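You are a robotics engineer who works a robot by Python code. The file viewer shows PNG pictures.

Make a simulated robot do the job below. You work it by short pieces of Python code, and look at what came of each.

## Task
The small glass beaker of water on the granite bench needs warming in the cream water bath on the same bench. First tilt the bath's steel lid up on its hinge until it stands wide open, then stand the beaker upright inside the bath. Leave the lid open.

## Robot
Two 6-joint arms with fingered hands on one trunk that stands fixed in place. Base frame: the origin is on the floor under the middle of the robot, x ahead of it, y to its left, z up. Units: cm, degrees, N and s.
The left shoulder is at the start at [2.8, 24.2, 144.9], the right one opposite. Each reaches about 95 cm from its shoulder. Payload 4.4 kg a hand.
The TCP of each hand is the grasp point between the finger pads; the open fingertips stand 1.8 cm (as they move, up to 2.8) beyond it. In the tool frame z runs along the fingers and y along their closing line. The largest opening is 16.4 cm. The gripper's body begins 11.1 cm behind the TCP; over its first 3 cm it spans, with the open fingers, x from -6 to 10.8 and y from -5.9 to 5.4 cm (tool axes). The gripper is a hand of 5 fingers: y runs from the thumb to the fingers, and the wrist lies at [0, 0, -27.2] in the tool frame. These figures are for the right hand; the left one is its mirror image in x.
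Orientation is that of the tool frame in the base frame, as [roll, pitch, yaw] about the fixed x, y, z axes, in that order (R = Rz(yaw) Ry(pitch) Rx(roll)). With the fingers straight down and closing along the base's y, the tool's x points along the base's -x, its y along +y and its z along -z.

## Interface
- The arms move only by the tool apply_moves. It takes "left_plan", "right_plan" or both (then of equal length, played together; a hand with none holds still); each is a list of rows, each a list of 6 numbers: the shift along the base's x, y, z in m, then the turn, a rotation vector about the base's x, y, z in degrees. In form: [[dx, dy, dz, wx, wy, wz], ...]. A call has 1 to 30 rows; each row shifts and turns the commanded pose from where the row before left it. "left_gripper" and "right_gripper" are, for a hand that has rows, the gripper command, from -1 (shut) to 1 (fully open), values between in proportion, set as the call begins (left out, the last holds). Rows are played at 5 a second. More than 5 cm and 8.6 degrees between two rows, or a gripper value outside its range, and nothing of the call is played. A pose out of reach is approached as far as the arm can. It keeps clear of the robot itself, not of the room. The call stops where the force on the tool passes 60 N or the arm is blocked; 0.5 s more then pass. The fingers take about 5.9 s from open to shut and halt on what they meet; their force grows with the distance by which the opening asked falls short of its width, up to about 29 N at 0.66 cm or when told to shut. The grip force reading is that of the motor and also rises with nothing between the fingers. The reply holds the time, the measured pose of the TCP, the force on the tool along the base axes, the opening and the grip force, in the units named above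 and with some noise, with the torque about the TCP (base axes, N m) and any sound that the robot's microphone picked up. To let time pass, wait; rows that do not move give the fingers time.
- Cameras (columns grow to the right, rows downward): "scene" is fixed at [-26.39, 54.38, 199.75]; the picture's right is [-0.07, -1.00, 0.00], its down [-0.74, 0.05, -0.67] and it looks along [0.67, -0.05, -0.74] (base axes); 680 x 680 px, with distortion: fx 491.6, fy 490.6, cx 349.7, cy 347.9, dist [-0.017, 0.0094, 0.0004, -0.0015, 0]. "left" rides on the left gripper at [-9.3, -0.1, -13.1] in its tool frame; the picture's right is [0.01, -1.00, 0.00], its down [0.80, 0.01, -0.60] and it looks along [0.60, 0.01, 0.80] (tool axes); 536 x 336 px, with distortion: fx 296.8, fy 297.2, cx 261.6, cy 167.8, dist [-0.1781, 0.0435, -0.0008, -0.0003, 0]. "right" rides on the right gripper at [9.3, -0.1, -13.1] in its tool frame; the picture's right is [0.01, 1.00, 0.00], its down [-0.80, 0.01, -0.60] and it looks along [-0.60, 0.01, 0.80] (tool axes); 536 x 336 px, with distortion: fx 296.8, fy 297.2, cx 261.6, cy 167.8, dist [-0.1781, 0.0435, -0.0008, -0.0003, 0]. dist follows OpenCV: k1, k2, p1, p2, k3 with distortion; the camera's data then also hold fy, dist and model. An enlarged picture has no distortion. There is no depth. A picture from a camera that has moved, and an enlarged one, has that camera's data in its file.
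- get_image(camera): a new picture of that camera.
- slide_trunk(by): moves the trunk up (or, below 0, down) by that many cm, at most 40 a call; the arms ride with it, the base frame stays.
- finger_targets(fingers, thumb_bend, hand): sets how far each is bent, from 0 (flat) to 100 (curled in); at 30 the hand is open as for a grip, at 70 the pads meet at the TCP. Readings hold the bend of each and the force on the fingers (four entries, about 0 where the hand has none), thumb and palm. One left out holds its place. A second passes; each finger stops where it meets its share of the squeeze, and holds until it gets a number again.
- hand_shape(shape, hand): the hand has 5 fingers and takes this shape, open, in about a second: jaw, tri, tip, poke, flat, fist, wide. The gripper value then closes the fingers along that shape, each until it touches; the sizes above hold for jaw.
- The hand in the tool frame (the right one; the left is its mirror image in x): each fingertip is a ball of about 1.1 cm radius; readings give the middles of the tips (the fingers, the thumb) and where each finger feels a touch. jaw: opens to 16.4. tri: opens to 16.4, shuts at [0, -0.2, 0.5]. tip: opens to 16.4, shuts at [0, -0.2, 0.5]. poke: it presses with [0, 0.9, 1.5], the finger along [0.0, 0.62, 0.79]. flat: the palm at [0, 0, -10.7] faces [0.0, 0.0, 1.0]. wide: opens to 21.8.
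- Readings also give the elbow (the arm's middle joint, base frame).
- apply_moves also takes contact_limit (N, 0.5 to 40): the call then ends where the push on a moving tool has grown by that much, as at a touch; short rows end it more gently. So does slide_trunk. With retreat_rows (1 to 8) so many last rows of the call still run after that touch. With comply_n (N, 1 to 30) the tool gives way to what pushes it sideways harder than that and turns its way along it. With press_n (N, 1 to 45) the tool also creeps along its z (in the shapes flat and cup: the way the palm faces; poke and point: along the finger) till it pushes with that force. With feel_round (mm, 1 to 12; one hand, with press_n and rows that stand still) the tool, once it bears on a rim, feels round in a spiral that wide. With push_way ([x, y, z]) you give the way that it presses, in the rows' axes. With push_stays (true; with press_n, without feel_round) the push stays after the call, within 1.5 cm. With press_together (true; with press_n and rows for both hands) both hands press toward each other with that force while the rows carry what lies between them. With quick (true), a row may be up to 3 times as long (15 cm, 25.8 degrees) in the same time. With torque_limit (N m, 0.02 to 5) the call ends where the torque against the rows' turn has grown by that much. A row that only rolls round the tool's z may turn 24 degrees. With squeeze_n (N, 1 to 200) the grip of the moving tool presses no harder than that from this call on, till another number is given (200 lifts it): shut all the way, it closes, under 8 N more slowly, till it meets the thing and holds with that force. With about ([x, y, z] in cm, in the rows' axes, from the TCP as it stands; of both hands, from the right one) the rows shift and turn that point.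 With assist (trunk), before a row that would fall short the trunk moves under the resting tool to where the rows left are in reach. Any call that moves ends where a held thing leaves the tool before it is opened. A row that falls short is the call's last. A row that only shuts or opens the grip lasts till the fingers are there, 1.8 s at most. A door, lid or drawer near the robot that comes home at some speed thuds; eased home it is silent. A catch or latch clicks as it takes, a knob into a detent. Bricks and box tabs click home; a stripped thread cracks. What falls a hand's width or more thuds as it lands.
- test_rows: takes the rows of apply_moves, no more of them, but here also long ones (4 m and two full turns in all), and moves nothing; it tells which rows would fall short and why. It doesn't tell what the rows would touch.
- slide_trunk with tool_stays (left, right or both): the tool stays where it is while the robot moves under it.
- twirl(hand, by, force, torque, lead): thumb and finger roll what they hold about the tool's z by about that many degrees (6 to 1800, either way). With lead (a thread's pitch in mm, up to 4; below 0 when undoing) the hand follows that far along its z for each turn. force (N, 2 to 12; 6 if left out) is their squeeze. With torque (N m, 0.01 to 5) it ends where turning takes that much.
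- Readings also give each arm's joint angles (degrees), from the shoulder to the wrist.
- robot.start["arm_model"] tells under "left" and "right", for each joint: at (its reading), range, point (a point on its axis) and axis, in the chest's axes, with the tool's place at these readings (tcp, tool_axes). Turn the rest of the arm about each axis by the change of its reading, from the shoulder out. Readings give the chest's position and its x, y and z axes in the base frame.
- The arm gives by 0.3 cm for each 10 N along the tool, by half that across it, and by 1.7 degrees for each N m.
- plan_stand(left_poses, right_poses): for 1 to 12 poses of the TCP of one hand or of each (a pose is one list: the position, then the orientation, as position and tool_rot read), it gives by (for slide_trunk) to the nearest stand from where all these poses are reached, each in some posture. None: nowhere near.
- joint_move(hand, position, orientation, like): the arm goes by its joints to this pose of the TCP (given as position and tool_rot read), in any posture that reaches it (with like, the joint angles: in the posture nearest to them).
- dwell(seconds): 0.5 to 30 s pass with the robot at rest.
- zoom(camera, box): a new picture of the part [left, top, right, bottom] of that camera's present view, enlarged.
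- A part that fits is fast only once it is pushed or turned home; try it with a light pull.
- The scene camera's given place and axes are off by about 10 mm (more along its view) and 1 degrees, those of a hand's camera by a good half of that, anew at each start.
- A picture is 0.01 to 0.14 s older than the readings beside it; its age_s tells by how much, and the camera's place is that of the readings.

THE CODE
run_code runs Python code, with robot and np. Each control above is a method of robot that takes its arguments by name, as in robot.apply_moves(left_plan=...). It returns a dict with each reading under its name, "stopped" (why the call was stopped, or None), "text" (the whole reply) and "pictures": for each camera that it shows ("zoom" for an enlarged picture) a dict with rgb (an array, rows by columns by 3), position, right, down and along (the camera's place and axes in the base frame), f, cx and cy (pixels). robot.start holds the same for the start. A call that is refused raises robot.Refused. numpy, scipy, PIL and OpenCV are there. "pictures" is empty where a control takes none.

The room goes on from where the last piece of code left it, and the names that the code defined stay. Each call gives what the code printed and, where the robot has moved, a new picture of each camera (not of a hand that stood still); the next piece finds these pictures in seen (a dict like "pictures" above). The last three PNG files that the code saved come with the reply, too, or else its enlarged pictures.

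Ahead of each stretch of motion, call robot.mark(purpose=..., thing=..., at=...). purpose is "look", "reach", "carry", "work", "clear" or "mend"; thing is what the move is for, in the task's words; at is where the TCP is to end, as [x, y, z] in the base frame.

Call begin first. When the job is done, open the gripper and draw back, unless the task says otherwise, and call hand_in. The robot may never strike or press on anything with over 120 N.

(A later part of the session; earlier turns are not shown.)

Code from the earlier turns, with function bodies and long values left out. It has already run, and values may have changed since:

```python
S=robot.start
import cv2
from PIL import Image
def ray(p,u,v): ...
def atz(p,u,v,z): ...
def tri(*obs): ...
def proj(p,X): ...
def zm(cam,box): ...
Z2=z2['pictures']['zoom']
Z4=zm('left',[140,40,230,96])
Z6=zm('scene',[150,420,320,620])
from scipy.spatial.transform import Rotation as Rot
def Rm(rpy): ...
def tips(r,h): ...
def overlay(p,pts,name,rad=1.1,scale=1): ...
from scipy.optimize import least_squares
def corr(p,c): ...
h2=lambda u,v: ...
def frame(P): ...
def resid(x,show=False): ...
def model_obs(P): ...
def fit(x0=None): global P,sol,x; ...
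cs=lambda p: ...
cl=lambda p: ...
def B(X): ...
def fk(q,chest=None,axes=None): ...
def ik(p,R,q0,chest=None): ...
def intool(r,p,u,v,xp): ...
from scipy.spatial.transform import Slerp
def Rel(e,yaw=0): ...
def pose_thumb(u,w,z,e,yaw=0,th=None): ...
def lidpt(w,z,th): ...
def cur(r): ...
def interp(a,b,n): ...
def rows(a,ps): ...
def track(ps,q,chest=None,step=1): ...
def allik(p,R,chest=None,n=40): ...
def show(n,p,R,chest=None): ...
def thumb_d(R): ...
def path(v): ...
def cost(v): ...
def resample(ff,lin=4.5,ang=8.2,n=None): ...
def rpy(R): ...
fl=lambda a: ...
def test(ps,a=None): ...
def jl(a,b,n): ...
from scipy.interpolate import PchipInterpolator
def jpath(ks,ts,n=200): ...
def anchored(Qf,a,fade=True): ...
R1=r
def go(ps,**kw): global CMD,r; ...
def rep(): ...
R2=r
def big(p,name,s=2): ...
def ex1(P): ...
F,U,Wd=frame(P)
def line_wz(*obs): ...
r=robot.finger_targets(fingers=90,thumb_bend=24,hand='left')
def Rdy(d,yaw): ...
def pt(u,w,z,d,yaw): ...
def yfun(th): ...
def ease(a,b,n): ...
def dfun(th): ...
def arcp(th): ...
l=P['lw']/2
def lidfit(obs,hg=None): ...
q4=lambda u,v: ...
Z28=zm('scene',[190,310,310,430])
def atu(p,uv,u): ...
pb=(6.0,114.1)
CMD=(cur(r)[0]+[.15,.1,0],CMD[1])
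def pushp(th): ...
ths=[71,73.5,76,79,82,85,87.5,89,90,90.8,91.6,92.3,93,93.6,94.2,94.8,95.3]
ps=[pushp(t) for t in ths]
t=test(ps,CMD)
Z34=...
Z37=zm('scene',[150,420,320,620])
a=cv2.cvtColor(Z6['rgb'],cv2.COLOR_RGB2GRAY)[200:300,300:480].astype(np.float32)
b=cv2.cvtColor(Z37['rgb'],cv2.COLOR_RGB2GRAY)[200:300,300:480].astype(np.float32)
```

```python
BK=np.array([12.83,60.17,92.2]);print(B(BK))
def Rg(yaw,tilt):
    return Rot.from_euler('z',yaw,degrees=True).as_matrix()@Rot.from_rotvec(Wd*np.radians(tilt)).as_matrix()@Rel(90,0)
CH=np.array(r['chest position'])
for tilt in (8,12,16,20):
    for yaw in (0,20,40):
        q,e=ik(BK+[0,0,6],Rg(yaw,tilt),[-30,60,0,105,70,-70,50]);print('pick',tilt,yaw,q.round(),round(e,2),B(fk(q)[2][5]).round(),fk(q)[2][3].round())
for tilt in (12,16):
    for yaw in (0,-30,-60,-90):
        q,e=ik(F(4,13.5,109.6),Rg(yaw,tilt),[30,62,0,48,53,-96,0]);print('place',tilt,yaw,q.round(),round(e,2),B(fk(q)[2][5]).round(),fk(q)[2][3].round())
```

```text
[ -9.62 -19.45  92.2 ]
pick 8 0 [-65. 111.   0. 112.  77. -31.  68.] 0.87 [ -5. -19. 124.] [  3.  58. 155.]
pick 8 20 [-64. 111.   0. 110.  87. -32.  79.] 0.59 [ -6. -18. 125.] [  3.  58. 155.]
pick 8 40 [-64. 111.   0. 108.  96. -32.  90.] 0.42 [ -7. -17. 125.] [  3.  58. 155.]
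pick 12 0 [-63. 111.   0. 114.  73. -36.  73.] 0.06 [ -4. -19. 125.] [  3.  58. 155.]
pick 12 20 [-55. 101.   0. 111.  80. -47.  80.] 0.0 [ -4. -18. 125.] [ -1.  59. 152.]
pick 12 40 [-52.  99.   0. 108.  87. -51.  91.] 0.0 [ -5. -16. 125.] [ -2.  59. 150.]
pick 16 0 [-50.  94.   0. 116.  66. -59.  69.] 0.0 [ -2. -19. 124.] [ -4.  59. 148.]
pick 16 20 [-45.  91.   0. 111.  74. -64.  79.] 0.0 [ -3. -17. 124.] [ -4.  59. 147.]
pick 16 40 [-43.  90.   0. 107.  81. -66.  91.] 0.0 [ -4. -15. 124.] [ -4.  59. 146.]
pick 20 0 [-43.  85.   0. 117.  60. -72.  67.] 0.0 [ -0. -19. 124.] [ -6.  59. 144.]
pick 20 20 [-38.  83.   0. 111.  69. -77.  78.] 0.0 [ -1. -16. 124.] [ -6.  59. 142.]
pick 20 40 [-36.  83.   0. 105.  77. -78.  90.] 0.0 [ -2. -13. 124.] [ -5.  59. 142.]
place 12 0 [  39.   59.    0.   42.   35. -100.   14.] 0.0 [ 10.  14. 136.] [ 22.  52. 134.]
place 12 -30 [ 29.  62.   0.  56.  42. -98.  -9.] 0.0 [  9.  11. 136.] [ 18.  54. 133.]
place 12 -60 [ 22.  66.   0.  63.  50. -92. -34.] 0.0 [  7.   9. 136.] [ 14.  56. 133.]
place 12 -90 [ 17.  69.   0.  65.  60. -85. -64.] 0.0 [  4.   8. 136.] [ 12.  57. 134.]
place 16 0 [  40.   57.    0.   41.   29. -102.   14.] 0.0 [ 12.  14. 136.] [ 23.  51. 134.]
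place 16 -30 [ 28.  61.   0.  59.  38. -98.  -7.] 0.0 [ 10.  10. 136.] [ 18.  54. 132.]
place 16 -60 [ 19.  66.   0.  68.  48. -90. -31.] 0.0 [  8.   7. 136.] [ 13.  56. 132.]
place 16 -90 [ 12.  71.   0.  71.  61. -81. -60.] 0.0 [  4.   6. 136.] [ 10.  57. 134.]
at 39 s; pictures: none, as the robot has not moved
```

```python
from scipy.interpolate import CubicSpline
from scipy.spatial.transform import RotationSpline
def spline(keys,n,soft=.75):
    d=np.r_[0,np.cumsum([max(np.linalg.norm(b[0]-a[0]),.45*np.degrees(Rot.from_matrix(b[1]@a[1].T).magnitude())) for a,b in zip(keys,keys[1:])])]
    cp=PchipInterpolator(d,np.array([k[0] for k in keys]));cr=RotationSpline(d,Rot.from_matrix([k[1] for k in keys]))
    t=np.arange(1,n+1)/n;t=((1-soft)*t+soft*(3*t*t-2*t**3))*d[-1];t[-1]=d[-1]
    return [(cp(k),cr(k).as_matrix()) for k in t]
def lim(a,ps):
    rw=np.array(rows(a,ps));return (np.linalg.norm(rw[:,:3],axis=1).max()*100).round(1),np.linalg.norm(rw[:,3:],axis=1).max().round(1)
CMD=cur(r);RG=Rg(15,11)
so=Slerp([0,1],Rot.from_matrix([CMD[1],RG]))
keys=[CMD,(F(8,22,145.5),so(.12).as_matrix()),(F(12,9,135),so(.48).as_matrix()),(F(12.5,-4,125),so(.8).as_matrix()),(F(8.5,-12.5,116),so(.96).as_matrix()),(F(1.5,-16.4,106.5),RG)]
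ps=spline(keys,26)
print(lim(CMD,ps),test(ps,CMD));track(ps,r['left_joint angles'],step=3)
for p,R in ps[8::3]: print(B(p+np.array([[4.3,7,.7],[-4.3,7,.7],[0,-7,.5],[-10.8,0,-11]])@R.T).round(0).tolist())
```

```text
(np.float64(3.7), np.float64(5.7)) left hand would fall short: row 12, 13, 19, 20, 21, 22, 23, 24, 25, 26 (row 12: joint 5 at its end (1 is at the shoulder); short by 2.4 cm and 4.0 degrees; no clear posture reaches the last pose from here; it does with the tool turned by [-13.0, 7.0, 3.0] degrees about the base axes; with assist the robot looks for a place from which the rows are in reach)
0 tcp [  6.  30. 148.] q [ 37.  75.   0.  75.  16. -73.  34.] 0.0 elbow [ 17.  57. 141.] wristB [ 12.   5. 157.]
3 tcp [  7.  25. 147.] q [ 32.  78.   0.  85.  22. -83.  40.] 0.0 elbow [ 15.  57. 142.] wristB [ 14.   1. 158.]
6 tcp [  9.  18. 143.] q [ 30.  79.   0.  95.  29. -97.  46.] 0.0 elbow [ 14.  58. 142.] wristB [ 16.  -3. 158.]
9 tcp [ 12.  11. 137.] q [  31.   75.    0.  100.   37. -113.   52.] 0.0 elbow [ 15.  57. 140.] wristB [ 19.  -6. 157.]
12 tcp [ 13.   3. 130.] q [  23.   80.    0.  107.   59. -115.   68.] 1.42 elbow [ 12.  58. 141.] wristB [ 18.  -8. 154.]
15 tcp [ 12.  -5. 124.] q [  15.   81.    0.  111.   74. -115.   79.] 0.34 elbow [ 10.  59. 141.] wristB [ 18. -10. 150.]
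18 tcp [  9. -12. 117.] q [ -4.  93.   0. 117.  86. -96.  85.] 0.0 elbow [  4.  60. 146.] wristB [ 14. -12. 144.]
21 tcp [  5. -15. 111.] q [-28. 111.   0. 119.  93. -67.  84.] 0.2 elbow [  5.  58. 156.] wristB [ 11. -14. 138.]
24 tcp [  2. -16. 107.] q [-37. 111.   0. 118.  90. -59.  84.] 0.32 elbow [  4.  58. 155.] wristB [  7. -15. 134.]
25 tcp [  2. -16. 106.] q [-39. 111.   0. 118.  90. -58.  83.] 0.28 elbow [  4.  58. 155.] wristB [  7. -15. 133.]
[[6.0, 18.0, 144.0], [15.0, 20.0, 143.0], [11.0, 9.0, 134.0], [24.0, 8.0, 145.0]]
[[8.0, 11.0, 136.0], [16.0, 13.0, 135.0], [13.0, -0.0, 129.0], [26.0, 3.0, 140.0]]
[[7.0, 3.0, 128.0], [15.0, 5.0, 126.0], [14.0, -10.0, 124.0], [26.0, -3.0, 134.0]]
[[4.0, -4.0, 120.0], [13.0, -2.0, 118.0], [12.0, -17.0, 118.0], [23.0, -8.0, 128.0]]
[[0.0, -9.0, 113.0], [9.0, -6.0, 112.0], [8.0, -21.0, 112.0], [19.0, -11.0, 122.0]]
[[-3.0, -10.0, 108.0], [5.0, -8.0, 107.0], [5.0, -23.0, 108.0], [15.0, -13.0, 117.0]]
at 39 s; pictures: scene
```

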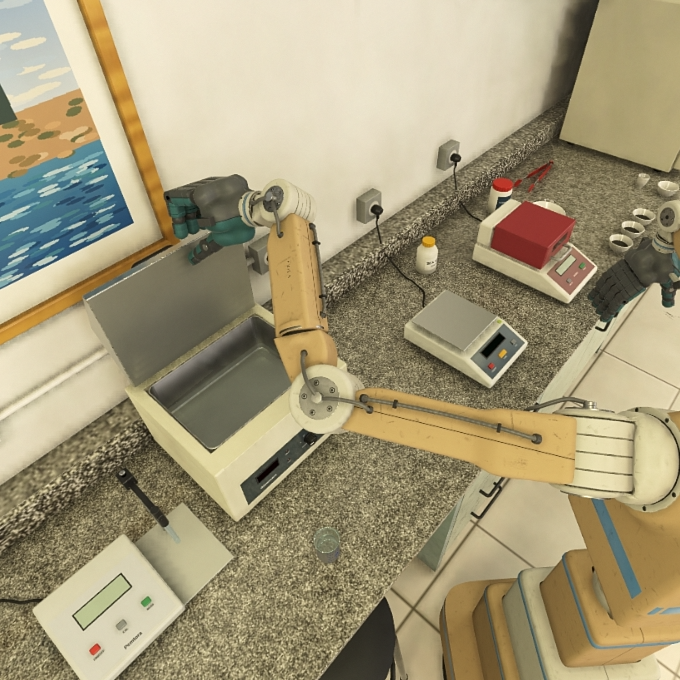

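```python
CH4=np.array([0.9,0.4,148.65])+[0.5,0,-0.2]
for w,z,yaw in [(-19.5,98.2,15),(-18,102,15),(-16,106,15),(-13,112,5),(-10,118,-10),(-7,123.5,-20),(-7,123.5,-60),(0,124,-30),(0,124,-60),(8,124,-30),(8,124,-60),(8,124,-90),(13,121,-30),(13,121,-60),(13,121,-90),(14,115,-60),(14,109.6,-60)]:
    s=''
    us={98.2:(-9.6,),102:(-9,-6,-3,0),106:(-6,-3,0,3,6),112:(0,3,6,9),118:(3,6,9,12),123.5:(6,8,10,12)}.get(z,(-4,0,4,8))
    for u in us:
        q,e=ik(F(u,w,z),Rg(yaw,11),[0,70,0,100,70,-90,60+yaw],CH4)
        s+=f' | u{u}: q2 {q[1]:.0f} q4 {q[3]:.0f} q6 {q[5]:.0f}'+(f' E{e:.1f}' if e>.05 else '')
    print(w,z,yaw,s)
```

```text
-19.5 98.2 15  | u-9.6: q2 82 q4 110 q6 -61
-18 102 15  | u-9: q2 101 q4 111 q6 -47 | u-6: q2 91 q4 113 q6 -60 | u-3: q2 83 q4 115 q6 -72 | u0: q2 75 q4 116 q6 -81
-16 106 15  | u-6: q2 111 q4 111 q6 -46 E1.1 | u-3: q2 106 q4 114 q6 -53 | u0: q2 89 q4 116 q6 -74 | u3: q2 79 q4 117 q6 -86 | u6: q2 70 q4 117 q6 -96
-13 112 5  | u0: q2 111 q4 113 q6 -60 E1.3 | u3: q2 103 q4 116 q6 -69 | u6: q2 85 q4 117 q6 -90 | u9: q2 74 q4 117 q6 -102
-10 118 -10  | u3: q2 111 q4 112 q6 -71 E1.9 | u6: q2 111 q4 115 q6 -71 E0.2 | u9: q2 87 q4 115 q6 -97 | u12: q2 75 q4 115 q6 -110
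-7 123.5 -20  | u6: q2 111 q4 109 q6 -79 E1.1 | u8: q2 108 q4 111 q6 -81 | u10: q2 90 q4 111 q6 -100 | u12: q2 81 q4 111 q6 -110
-7 123.5 -60  | u6: q2 111 q4 111 q6 -74 E3.6 | u8: q2 111 q4 113 q6 -74 E2.4 | u10: q2 111 q4 115 q6 -73 E1.2 | u12: q2 106 q4 117 q6 -78
0 124 -30  | u-4: q2 111 q4 87 q6 -75 E3.0 | u0: q2 111 q4 93 q6 -75 E1.4 | u4: q2 100 q4 98 q6 -87 | u8: q2 84 q4 98 q6 -104
0 124 -60  | u-4: q2 111 q4 86 q6 -71 E4.9 | u0: q2 111 q4 93 q6 -71 E3.3 | u4: q2 111 q4 98 q6 -71 E1.5 | u8: q2 98 q4 102 q6 -84
8 124 -30  | u-4: q2 89 q4 75 q6 -94 | u0: q2 83 q4 77 q6 -101 | u4: q2 77 q4 78 q6 -107 | u8: q2 71 q4 78 q6 -112
8 124 -60  | u-4: q2 102 q4 79 q6 -75 | u0: q2 92 q4 81 q6 -87 | u4: q2 84 q4 83 q6 -96 | u8: q2 77 q4 83 q6 -103
8 124 -90  | u-4: q2 111 q4 76 q6 -62 E0.7 | u0: q2 102 q4 81 q6 -71 | u4: q2 91 q4 84 q6 -83 | u8: q2 83 q4 85 q6 -92
13 121 -30  | u-4: q2 76 q4 59 q6 -99 | u0: q2 72 q4 61 q6 -102 | u4: q2 68 q4 62 q6 -105 | u8: q2 64 q4 62 q6 -108
13 121 -60  | u-4: q2 81 q4 64 q6 -91 | u0: q2 77 q4 66 q6 -95 | u4: q2 73 q4 68 q6 -98 | u8: q2 68 q4 68 q6 -102
13 121 -90  | u-4: q2 85 q4 64 q6 -83 | u0: q2 81 q4 67 q6 -87 | u4: q2 77 q4 69 q6 -92 | u8: q2 72 q4 70 q6 -96
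14 115 -60  | u-4: q2 74 q4 59 q6 -87 | u0: q2 71 q4 61 q6 -90 | u4: q2 67 q4 63 q6 -93 | u8: q2 63 q4 63 q6 -96
14 109.6 -60  | u-4: q2 69 q4 55 q6 -83 | u0: q2 66 q4 58 q6 -86 | u4: q2 63 q4 59 q6 -88 | u8: q2 59 q4 60 q6 -91
at 39 s; pictures: none, as the robot has not moved
```

```python
RG=Rg(15,13)
so=Slerp([0,1],Rot.from_matrix([CMD[1],RG]))
keys=[CMD,(F(7.2,22,145.5),so(.10).as_matrix()),(F(10,11,136),so(.36).as_matrix())]
ps=spline(keys,11)
t=test(ps,CMD);print(lim(CMD,ps),t);track(ps,r['left_joint angles'],step=3)
if 'every' in t:
    robot.mark(purpose='clear',thing="the bath's steel lid",at=fl(ps[-1][0]))
    go(ps,left_gripper=0.3);print(r['left_fingertips'])
    robot.mark(purpose='reach',thing="the small glass beaker",at=fl(ps[-1][0]))
    r=robot.slide_trunk(by=4,tool_stays='both');rep();print(r['left_fingertips'],r['trunk travel left (down, up)'])
```

```text
(np.float64(2.9), np.float64(3.7)) every row is in reach
0 tcp [  6.  29. 148.] q [ 36.  75.   0.  76.  17. -73.  35.] 0.0 elbow [ 17.  57. 141.] wristB [ 12.   5. 157.]
3 tcp [  7.  23. 146.] q [ 29.  81.   0.  89.  25. -84.  43.] 0.0 elbow [ 13.  58. 143.] wristB [ 14.  -1. 157.]
6 tcp [  9.  16. 142.] q [ 25.  84.   0.  99.  34. -97.  51.] 0.0 elbow [ 12.  59. 144.] wristB [ 16.  -5. 157.]
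9 tcp [ 10.  12. 137.] q [  24.   81.    0.  104.   39. -106.   56.] 0.0 elbow [ 12.  58. 142.] wristB [ 17.  -7. 155.]
10 tcp [ 10.  11. 136.] q [  24.   81.    0.  104.   39. -107.   57.] 0.0 elbow [ 12.  58. 142.] wristB [ 18.  -7. 155.]
t 42.0 stopped None tcpB [  9.83  11.35 136.2 ] err [0.13 0.37 0.2 ] [ 0.9 -1.2  0.1]
  thumbB [  9.76   6.76 131.15] F(u,w,z) [-0.6 -0.4  0.1] T [-0.02, 0.01, 0.0] ff [0.1, 0.1, 0.0, 0.0, 0.1, 0.0] open 10.68 bend [44.0, 44.0] q [20.8, 85.0, 0.0, 106.8, 42.3, -103.9, 60.7] chest [1.08, 0.41, 144.76]
   left joints allow a turn about the tool's z of [230.0, -110.0]
[[-4.21, 6.4, 0.7], [-1.41, 6.43, 0.74], [1.41, 6.37, 0.67], [4.33, 6.42, 0.64], [0.03, -6.82, 0.28]]
t 43.2 stopped None tcpB [  9.91  11.33 136.09] err [0.17 0.3  0.09] [ 0.9 -1.2  0.1]
  thumbB [  9.84   6.74 131.04] F(u,w,z) [-0.1  0.8  0.3] T [-0.01, 0.0, 0.0] ff [0.0, 0.0, 0.0, 0.0, 0.0, 0.0] open 10.68 bend [44.0, 44.0] q [16.2, 82.3, 0.0, 108.1, 38.9, -101.4, 62.7] chest [0.92, 0.33, 148.75]
[[-4.21, 6.4, 0.7], [-1.41, 6.43, 0.74], [1.41, 6.37, 0.67], [4.33, 6.42, 0.64], [0.03, -6.82, 0.28]] [-74.0, 0.2]
at 43 s; pictures: scene, left
```

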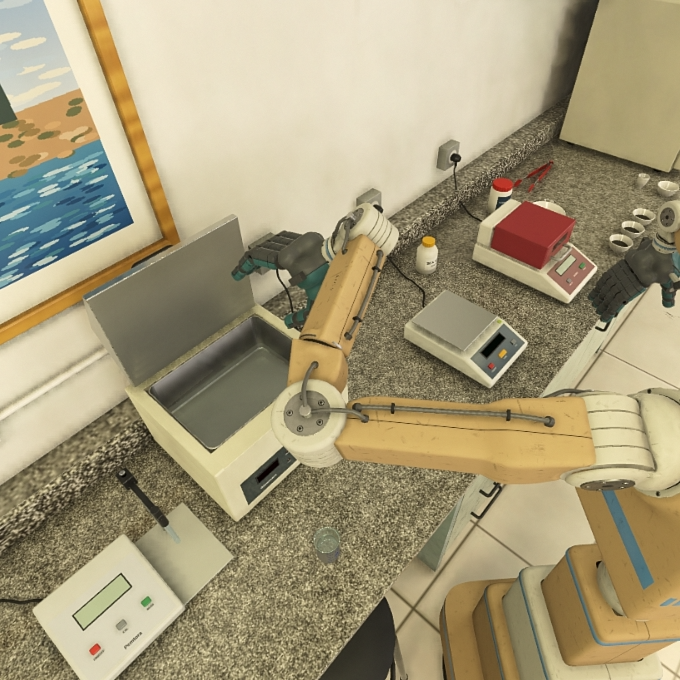

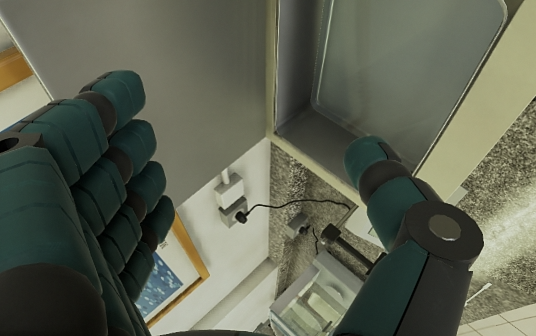

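```python
R5=r
Z39=zm('left',[250,0,536,200]);big(Z39,'a.png')
for rr in (S,R1,R2,r):
    p,R,_=fk(rr['left_joint angles'],rr['chest position'],rr['chest axes']);print((cur(rr)[0]-p).round(2),np.degrees(Rot.from_matrix(cur(rr)[1]@R.T).as_rotvec()).round(1))
CH4=np.array(r['chest position'])+(cur(r)[0]-fk(r['left_joint angles'],r['chest position'])[0])
CMD=cur(r)
so=Slerp([0,1],Rot.from_matrix([CMD[1],RG]))
keys=[CMD,(F(9.5,2,129),so(.4).as_matrix()),(F(8.3,-7,122),so(.8).as_matrix()),(F(6.3,-12,114.5),so(.97).as_matrix()),(F(0.8,-16.3,106),RG)]
ps=spline(keys,17)
t=test(ps+[(BK+[0,0,6],RG)],CMD);print(lim(CMD,ps),t);track(ps+[(BK+[0,0,6],RG)],r['left_joint angles'],CH4,step=2)
for p,R in ps[2::2]: print(B(p+np.array([[4.3,6.4,.7],[-4.3,6.4,.7],[0,-6.8,.5],[-10.8,0,-11]])@R.T).round(0).tolist())
```

```text
[ 0.9   0.21 -0.29] [-0.2  0.2  0.1]
[ 0.69  0.1  -0.43] [-0.3  0.4 -0. ]
[ 0.8   0.28 -0.37] [-0.2  0.3  0. ]
[ 0.7  0.2 -0.6] [-0.2  0.3  0.2]
(np.float64(3.5), np.float64(5.9)) every row is in reach
0 tcp [ 10.  11. 136.] q [  16.   82.    0.  108.   40. -103.   63.] 0.0 elbow [ 11.  59. 145.] wristB [ 18.  -8. 154.]
2 tcp [ 10.   8. 133.] q [  15.   83.    0.  110.   47. -105.   67.] 0.0 elbow [ 10.  59. 145.] wristB [ 18.  -8. 154.]
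4 tcp [ 10.   3. 130.] q [  12.   85.    0.  112.   56. -107.   72.] 0.0 elbow [  9.  59. 146.] wristB [ 17.  -9. 153.]
6 tcp [  9.  -2. 126.] q [   7.   87.    0.  113.   69. -106.   78.] 0.0 elbow [  8.  60. 147.] wristB [ 16. -10. 151.]
8 tcp [  8.  -7. 122.] q [  -0.   90.    0.  114.   79. -101.   81.] 0.0 elbow [  6.  60. 148.] wristB [ 15. -10. 148.]
10 tcp [  7. -11. 116.] q [ -8.  87.   0. 115.  80. -97.  82.] 0.0 elbow [  4.  60. 146.] wristB [ 13. -11. 143.]
12 tcp [  5. -14. 111.] q [-17.  86.   0. 116.  78. -90.  82.] 0.0 elbow [  2.  60. 146.] wristB [ 11. -12. 138.]
14 tcp [  2. -15. 108.] q [-23.  85.   0. 117.  74. -84.  82.] 0.0 elbow [ -0.  60. 145.] wristB [  8. -14. 134.]
16 tcp [  1. -16. 106.] q [-27.  84.   0. 117.  72. -82.  81.] 0.0 elbow [ -2.  60. 145.] wristB [  7. -15. 132.]
17 tcp [-10. -19.  98.] q [-44.  81.   0. 110.  66. -65.  72.] 0.0 elbow [ -7.  59. 145.] wristB [ -4. -18. 125.]
[[5.0, 12.0, 138.0], [13.0, 14.0, 136.0], [10.0, 3.0, 129.0], [23.0, 3.0, 140.0]]
[[5.0, 8.0, 134.0], [13.0, 10.0, 132.0], [10.0, -2.0, 126.0], [23.0, 1.0, 137.0]]
[[4.0, 3.0, 129.0], [12.0, 5.0, 127.0], [10.0, -8.0, 123.0], [22.0, -2.0, 134.0]]
[[3.0, -2.0, 123.0], [11.0, 0.0, 121.0], [10.0, -14.0, 120.0], [21.0, -6.0, 130.0]]
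[[1.0, -6.0, 117.0], [9.0, -4.0, 115.0], [9.0, -18.0, 115.0], [20.0, -8.0, 125.0]]
[[-1.0, -9.0, 112.0], [7.0, -6.0, 110.0], [6.0, -20.0, 111.0], [17.0, -10.0, 120.0]]
[[-4.0, -10.0, 108.0], [5.0, -8.0, 106.0], [4.0, -22.0, 107.0], [15.0, -12.0, 116.0]]
[[-5.0, -11.0, 106.0], [3.0, -9.0, 104.0], [2.0, -23.0, 106.0], [13.0, -13.0, 114.0]]
at 43 s; pictures: scene, a.png
```

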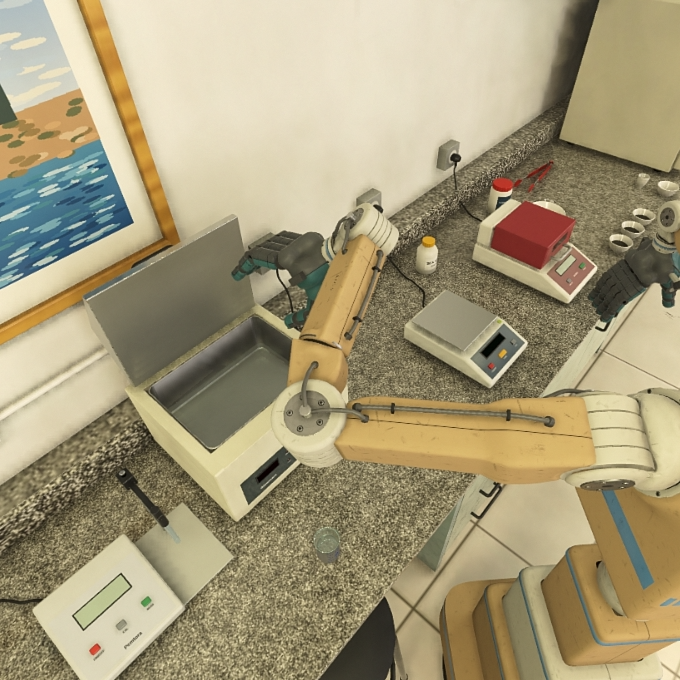

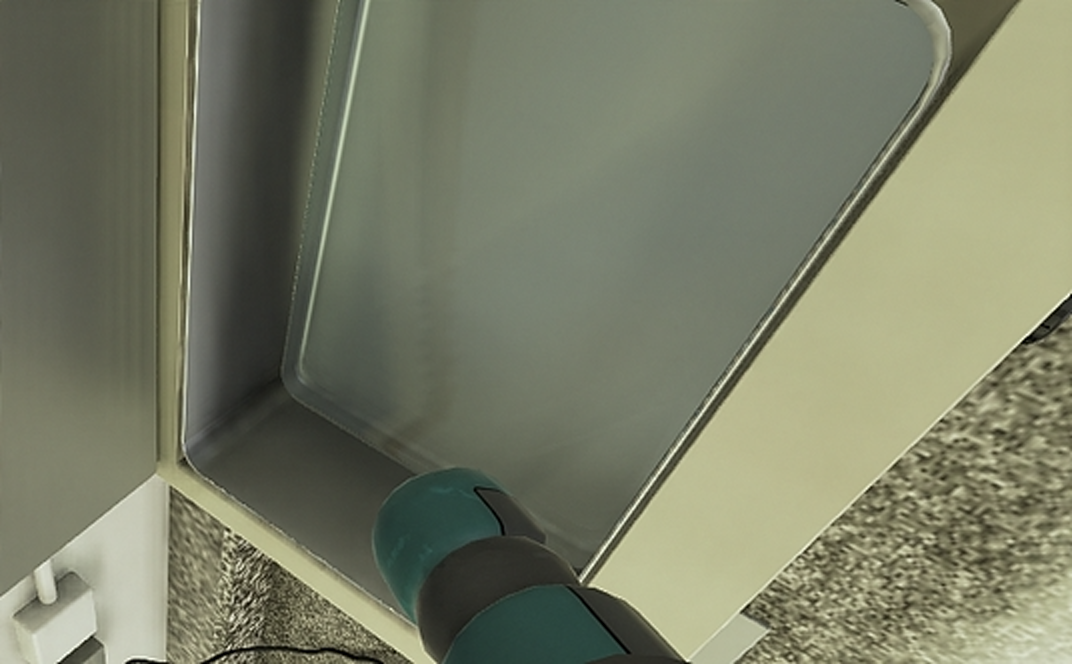

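```python
print('water line',line_wz((cs(Z28),150,354),(cl(Z39),*h2(310,200))),'fillet',line_wz((cs(Z28),150,391),(cl(Z39),*h2(333,200))),'rim',line_wz((cs(Z28),150,171),(cl(Z39),*h2(192,200))))
robot.mark(purpose='reach',thing="the small glass beaker",at=fl(BK+[0,0,6]))
go(ps)
Z40=zm('left',[150,80,380,224]);big(Z40,'a.png')
Z41=zm('scene',[270,440,430,600]);Image.fromarray(Z41['rgb']).save('b.png')
circ=lambda c,z,rad:np.array([[c[0]+rad*np.cos(a),c[1]+rad*np.sin(a),z] for a in np.radians(np.arange(0,360,15))])
overlay(cl(Z40),np.vstack([circ(BK,99.17,2.65),circ(BK,92.2,2.5)]),'c.png',rad=.04,scale=2);
```

```text
water line [ 27.52 106.68] fillet [ 26.9  105.38] rim [ 23.   121.21]
t 47.1 stopped None tcpB [  0.77 -16.3  106.11] err [-0.02  0.02  0.11] [ 0.3 -0.1 -0.3]
  thumbB [  2.42 -22.91 105.81] F(u,w,z) [-0.1 -0.4  0.2] T [-0.01, -0.02, 0.01] ff [0.0, 0.0, 0.0, 0.0, 0.1, 0.0] open 10.68 bend [44.0, 44.0] q [-26.8, 83.9, 0.0, 117.3, 71.4, -81.8, 80.9] chest [0.68, 0.4, 148.69]
   left joints allow a turn about the tool's z of [250.0, -90.0]
at 47 s; pictures: scene, left, a.png, b.png, c.png
```

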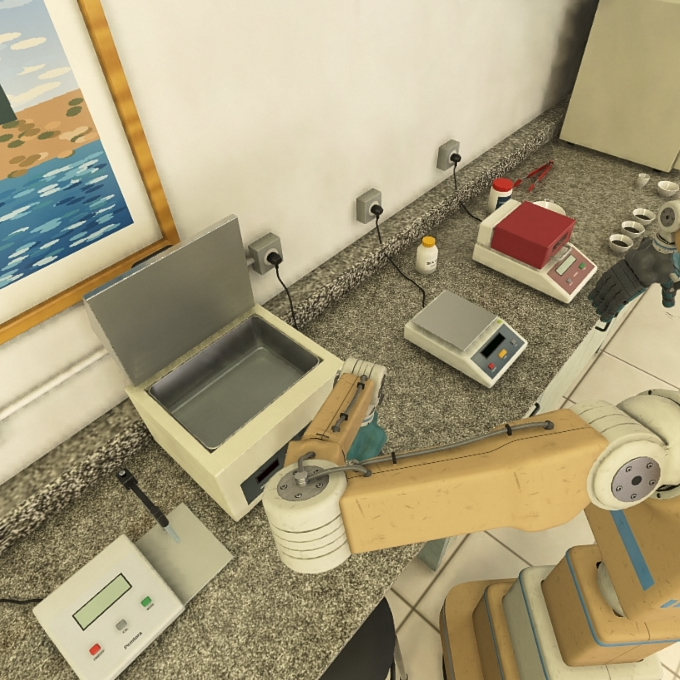

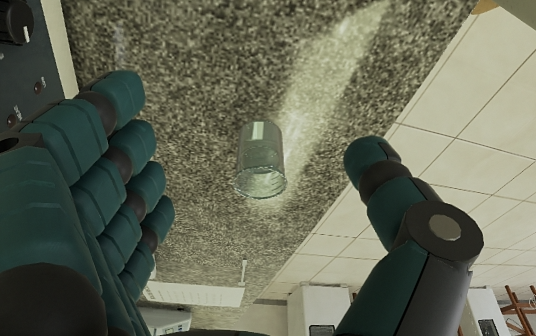

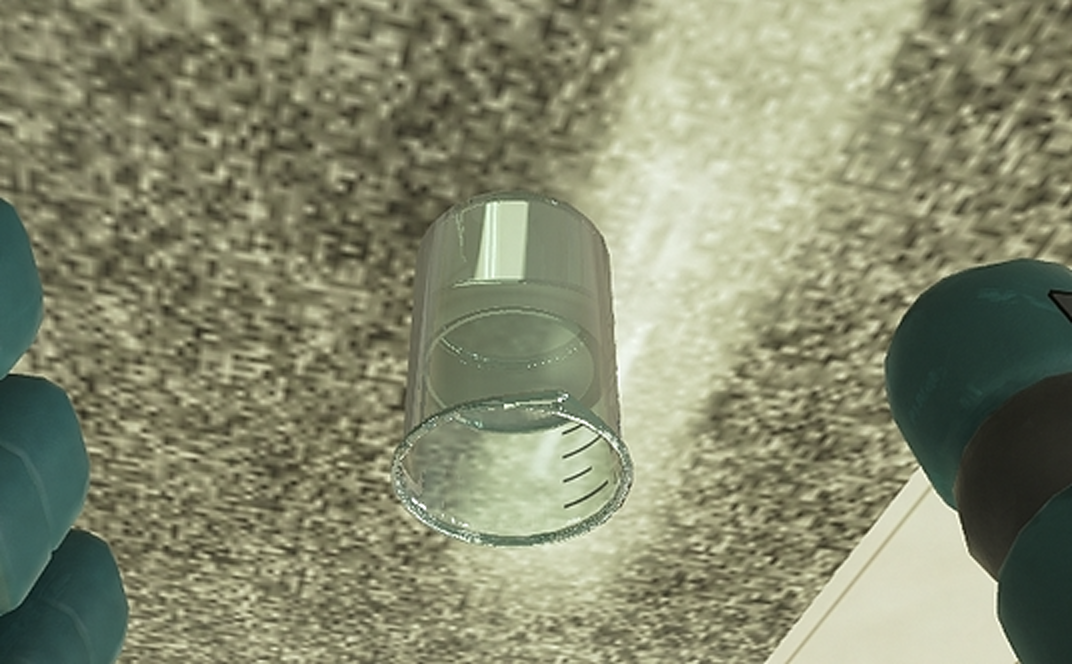

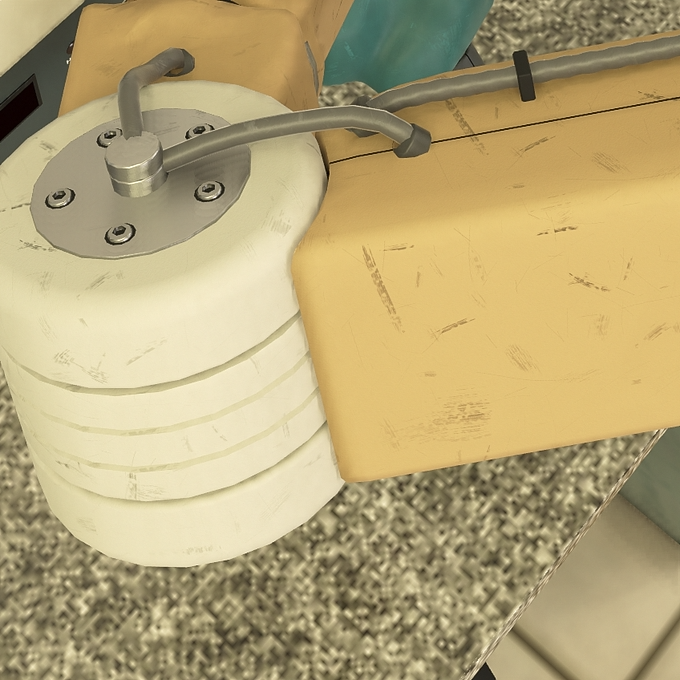

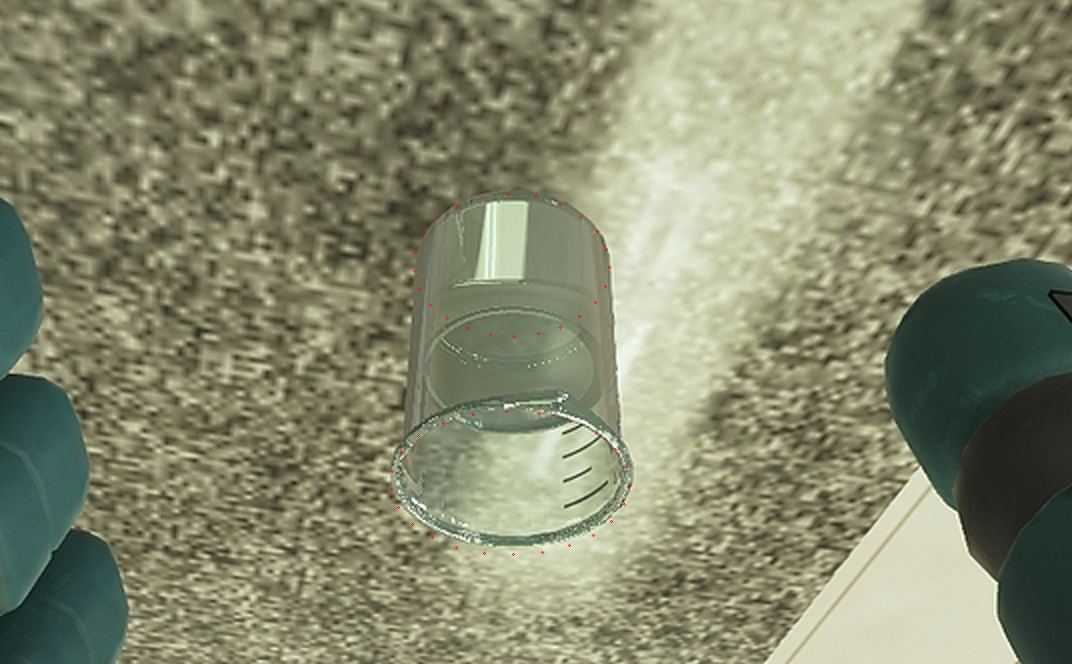

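```python
X,e=tri((cs(Z2),316,271),(cl(Z4),261,200),(cl(Z40),*h2(512,471)));print(X,e)
BK=np.array([X[0],X[1],X[2]-7.0])
GP=np.array([0,-0.1,0.55]);GH=5.0
grasp=(BK+[0,0,GH]-RG@GP,RG)
CMD=cur(r)
mid=((CMD[0]+grasp[0])/2+[0,0,0.6],RG)
ps=spline([CMD,mid,grasp],10)
t=test(ps,CMD);print(lim(CMD,ps),t);track(ps,r['left_joint angles'],CH4,step=3)
if 'every' in t:
    robot.mark(purpose='reach',thing="the small glass beaker",at=fl(grasp[0]))
    go(ps,left_gripper=0.05);print(r['left_fingertips'])
    Z42=zm('left',[110,50,420,260])
    overlay(cl(Z42),np.vstack([circ(BK,BK[2]+7,2.65),circ(BK,BK[2],2.5)]),'c.png',rad=.04,scale=2);
```

```text
[12.85 60.17 98.86] [0.08, 0.15, 0.13]
(np.float64(1.9), np.float64(0.1)) every row is in reach
0 tcp [  0. -16. 106.] q [-29.  86.   0. 117.  72. -80.  81.] 0.0 elbow [ -2.  60. 146.] wristB [  6. -15. 132.]
3 tcp [ -3. -17. 103.] q [-36.  87.   0. 116.  71. -72.  79.] 0.0 elbow [ -3.  60. 147.] wristB [  3. -16. 130.]
6 tcp [ -7. -19. 100.] q [-41.  83.   0. 112.  67. -68.  75.] 0.0 elbow [ -6.  59. 146.] wristB [ -1. -17. 126.]
9 tcp [-10. -19.  97.] q [-42.  78.   0. 109.  64. -67.  71.] 0.0 elbow [ -8.  58. 144.] wristB [ -4. -18. 124.]
t 50.2 stopped None tcpB [ -9.35 -19.19  97.3 ] err [ 0.19 -0.03 -0.1 ] [-0.1  0.2  0.2]
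  thumbB [ -8.04 -24.76  96.97] F(u,w,z) [-0.6  0.4  0.6] T [0.02, 0.03, -0.04] ff [0.0, 0.1, 0.0, 0.0, 0.1, 0.0] open 8.51 bend [49.0, 49.0] q [-40.7, 76.4, 0.0, 108.7, 62.8, -68.5, 70.4] chest [0.75, 0.44, 148.63]
   left joints allow a turn about the tool's z of [240.0, -100.0]
[[-4.33, 5.43, 0.66], [-1.35, 5.37, 0.64], [1.4, 5.38, 0.63], [4.28, 5.37, 0.68], [0.11, -5.72, 0.38]]
at 50 s; pictures: scene, left, c.png
```

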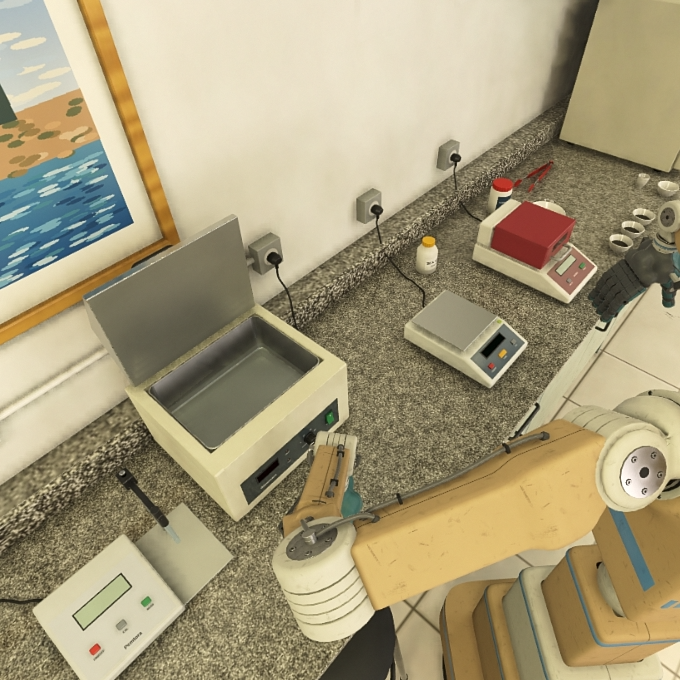

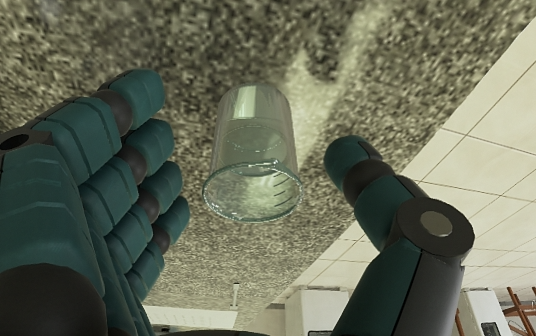

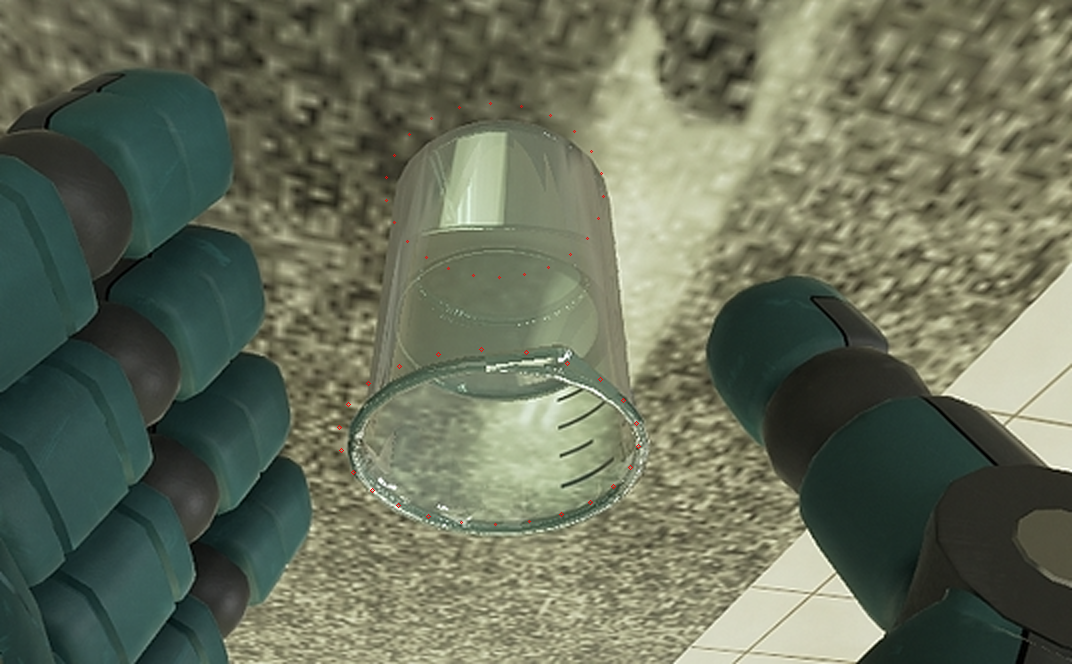

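```python
X,e=tri((cs(Z2),316,271),(cl(Z4),261,200),(cl(Z42),*h2(499,452)),(cl(Z42),*h2(499,452)));print(X,e)
rimpts=[(350,445),(649,447),(499,533),(450,363),(380,500),(610,503),(385,392)]
def f(v):
    out=[np.linalg.norm(atz(cl(Z42),*h2(*uv),v[2])[:2]-v[:2])-v[3] for uv in rimpts]
    for p,uv in [(cs(Z2),(316,271)),(cl(Z4),(261,200)),(cl(Z40),h2(512,474))]:
        o,d=ray(p,*uv);out+=list(np.cross(v[:3]-o,d))
    return np.r_[out,v[3]-2.68]
s=least_squares(f,[*X,2.68]);print(s.x.round(2),s.fun.round(2))
BK=np.array([s.x[0],s.x[1],s.x[2]-7.0])
CMD=cur(r);print('axis in tool',CMD[1].T@(BK+[0,0,4.9]-CMD[0]))
grasp=(BK+[0,0,4.9]-RG@GP,RG)
robot.mark(purpose='reach',thing="the small glass beaker",at=fl(grasp[0]))
go(interp(CMD,grasp,2)+[grasp]*8,left_gripper=-0.66,squeeze_n=10);print(r['left_fingertips'],r['left_finger_force'])
Z43=zm('left',[110,50,420,260])
overlay(cl(Z43),np.vstack([circ(BK,BK[2]+7,2.65),circ(BK,BK[2],2.5)]),'c.png',rad=.04,scale=2);
```

```text
[12.8 60.1 99. ] [0.09, 0.13, 0.1, 0.1]
[12.79 60.08 99.06  2.63] [-0.09  0.08  0.03  0.02 -0.02  0.02 -0.09  0.07 -0.07  0.02  0.13 -0.01
 -0.04 -0.09 -0.19 -0.04 -0.05]
axis in tool [ 0.22989575 -0.27350066  0.40072413]
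t 52.2 stopped None tcpB [ -9.42 -19.66  97.63] err [-0.13 -0.22  0.13] [-0.2  0.1  0.2]
  thumbB [ -8.54 -23.27  97.36] F(u,w,z) [-0.7  0.4 -0.4] T [0.02, 0.01, -0.01] ff [0.0, 1.9, 8.4, 0.0, 10.5, 0.0] open 4.02 bend [61.0, 59.0] q [-41.9, 77.6, 0.0, 109.6, 63.3, -67.3, 71.4] chest [0.74, 0.46, 148.63]
   left_mean force [0.1, -0.07, 0.21]
   left_touch [None, [-1.15, 1.99, 0.75], [1.15, 2.03, 0.55], None, [0.28, -2.58, 0.46]]
   right_mean force [-0.02, -0.09, -0.05]
   left joints allow a turn about the tool's z of [240.0, -100.0]
[[-4.24, 2.97, 0.65], [-1.4, 3.01, 0.7], [1.42, 2.99, 0.62], [4.39, 3.03, 0.75], [0.03, -3.72, 0.3]] 10.1
at 52 s; pictures: scene, left, c.png
```

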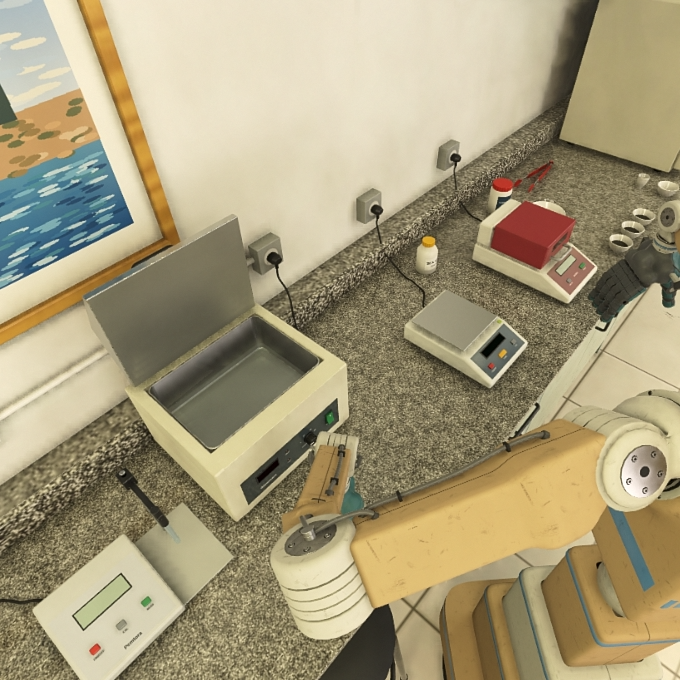

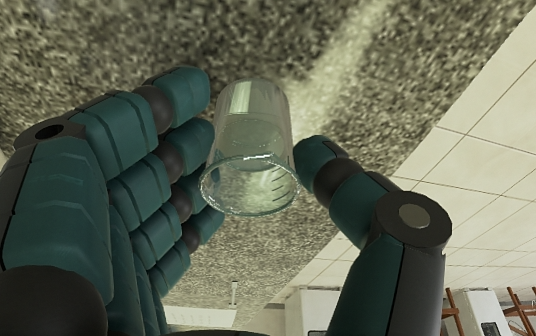

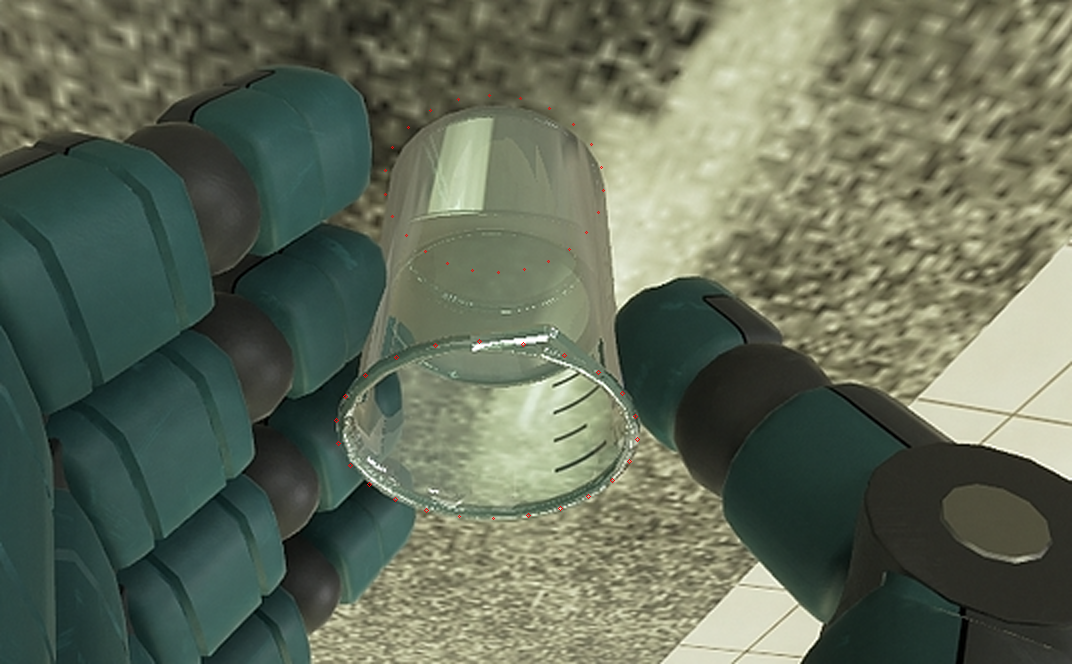

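```python
RH=r;CMD=cur(r)
Rz=lambda a:Rot.from_euler('z',a,degrees=True).as_matrix()
RC=CMD[1]
keys=[CMD,(F(-7.6,-19.0,100.6),RC),(F(0.8,-16.0,107),RC),(F(6.3,-11.8,115),RC),(F(8.3,-7.2,122.3),Rz(-3)@RC),(F(6.5,0.5,124.2),Rz(-22)@RC),(F(3,9.5,123.3),Rz(-45)@RC),(F(1.3,14.2,119.3),Rz(-54)@RC),(F(1,15,113.8),Rz(-55)@RC)]
ps=spline(keys,30,.8)
t=test(ps,CMD);print(lim(CMD,ps),t);track(ps+[(F(1,15,108),Rz(-55)@RC)],r['left_joint angles'],CH4,step=2);
```

```text
(np.float64(3.3), np.float64(7.4)) every row is in reach
0 tcp [ -9. -20.  98.] q [-43.  80.   0. 111.  65. -66.  73.] 0.0 elbow [ -7.  59. 145.] wristB [ -3. -18. 125.]
2 tcp [ -8. -19. 100.] q [-44.  86.   0. 113.  69. -64.  75.] 0.0 elbow [ -5.  59. 148.] wristB [ -2. -17. 126.]
4 tcp [ -6. -18. 102.] q [-43.  91.   0. 115.  73. -63.  79.] 0.0 elbow [ -3.  60. 150.] wristB [ -0. -17. 129.]
6 tcp [ -2. -17. 104.] q [-36.  91.   0. 117.  74. -70.  80.] 0.0 elbow [ -2.  60. 149.] wristB [  3. -16. 131.]
8 tcp [  1. -16. 107.] q [-27.  88.   0. 117.  76. -80.  81.] 0.0 elbow [ -1.  60. 147.] wristB [  7. -14. 134.]
10 tcp [  4. -14. 111.] q [-18.  88.   0. 116.  80. -88.  81.] 0.0 elbow [  2.  60. 147.] wristB [ 10. -12. 138.]
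12 tcp [  7. -11. 116.] q [ -7.  87.   0. 113.  82. -98.  81.] 0.0 elbow [  4.  60. 146.] wristB [ 13. -10. 143.]
14 tcp [  8.  -8. 122.] q [   3.   86.    0.  107.   84. -107.   76.] 0.0 elbow [  7.  60. 146.] wristB [ 14.  -7. 148.]
16 tcp [  8.  -3. 124.] q [  11.   82.    0.  100.   77. -113.   59.] 0.0 elbow [  9.  59. 144.] wristB [ 14.  -3. 150.]
18 tcp [  6.   2. 124.] q [  15.   79.    0.   90.   69. -112.   35.] 0.0 elbow [ 11.  59. 143.] wristB [ 12.   1. 151.]
20 tcp [  4.   7. 124.] q [  18.   77.    0.   81.   62. -109.   14.] 0.0 elbow [ 12.  58. 142.] wristB [ 10.   5. 150.]
22 tcp [  2.  11. 123.] q [  23.   74.    0.   71.   56. -106.   -4.] 0.0 elbow [ 14.  58. 141.] wristB [  8.   8. 149.]
24 tcp [  1.  14. 120.] q [  26.   70.    0.   62.   50. -101.  -16.] 0.0 elbow [ 16.  57. 140.] wristB [  6.  10. 146.]
26 tcp [  1.  15. 117.] q [ 26.  68.   0.  59.  48. -97. -18.] 0.0 elbow [ 16.  56. 139.] wristB [  6.  11. 143.]
28 tcp [  1.  15. 114.] q [ 25.  66.   0.  57.  46. -95. -19.] 0.0 elbow [ 16.  56. 137.] wristB [  6.  11. 141.]
30 tcp [  1.  15. 108.] q [ 24.  61.   0.  52.  43. -88. -21.] 0.0 elbow [ 17.  54. 135.] wristB [  6.  11. 134.]
at 52 s; pictures: scene
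```

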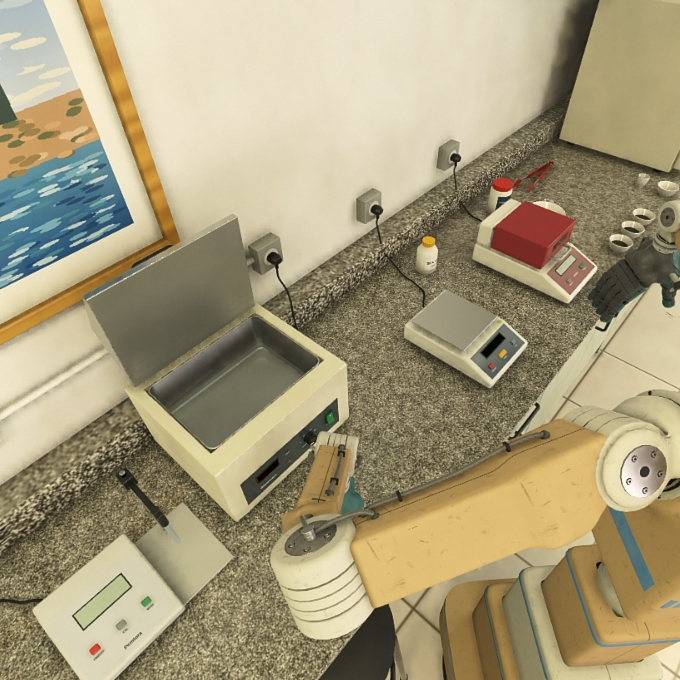

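```python
keys=[CMD,(F(-7.3,-18.8,100.3),RC),(F(1.0,-15.7,106.8),RC),(F(6.3,-11.7,115),RC),(F(8.0,-7.2,122.2),Rz(-4)@RC),(F(5.4,0.5,124.0),Rz(-24)@RC),(F(2.2,9.5,123.2),Rz(-45)@RC),(F(0.8,14.2,119.3),Rz(-54)@RC),(F(0.5,15,113.5),Rz(-55)@RC)]
ps=spline(keys,30,.8)
t=test(ps,CMD);print(lim(CMD,ps),t)
qq=r['left_joint angles'];Qs=[]
for p,R in ps:
    qq,e=ik(p,R,qq,CH4);Qs.append(qq)
Qs=np.array(Qs);print(Qs[:,1].max(),Qs[:,5].min())
if 'every' in t and Qs[:,1].max()<93 and Qs[:,5].min()>-111.5:
    robot.mark(purpose='carry',thing="the small glass beaker",at=fl(F(0.5,15,110.3)))
    go(ps);print(r['left_fingertips'])
    Z44=zm('left',[110,50,420,260]);Z45=zm('scene',[140,280,340,480])
```

```text
(np.float64(3.4), np.float64(7.3)) every row is in reach
88.0282572909539 -110.1066482876091
t 59.3 stopped None tcpB [  0.38  15.03 113.41] err [-0.06  0.11 -0.09] [-0.5 -0.4 -0.3]
  thumbB [ -2.09  12.25 113.11] F(u,w,z) [ 0.1  0.  -0.9] T [-0.01, 0.03, -0.02] ff [0.0, 1.9, 8.6, 0.0, 10.4, 0.0] open 4.02 bend [61.0, 59.0] q [23.7, 66.4, 0.0, 57.0, 47.8, -92.9, -19.6] chest [1.07, 0.58, 148.69]
   left_touch [None, [-1.1, 2.03, 0.81], [1.17, 2.11, 0.56], None, [0.32, -2.56, 0.4]]
   left joints allow a turn about the tool's z of [150.0, -190.0]
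[[-4.24, 2.97, 0.65], [-1.38, 2.93, 0.72], [1.42, 2.99, 0.62], [4.2, 2.89, 0.7], [0.03, -3.72, 0.3]]
at 59 s; pictures: scene, left, 125_zoom.png, 126_zoom.png
```

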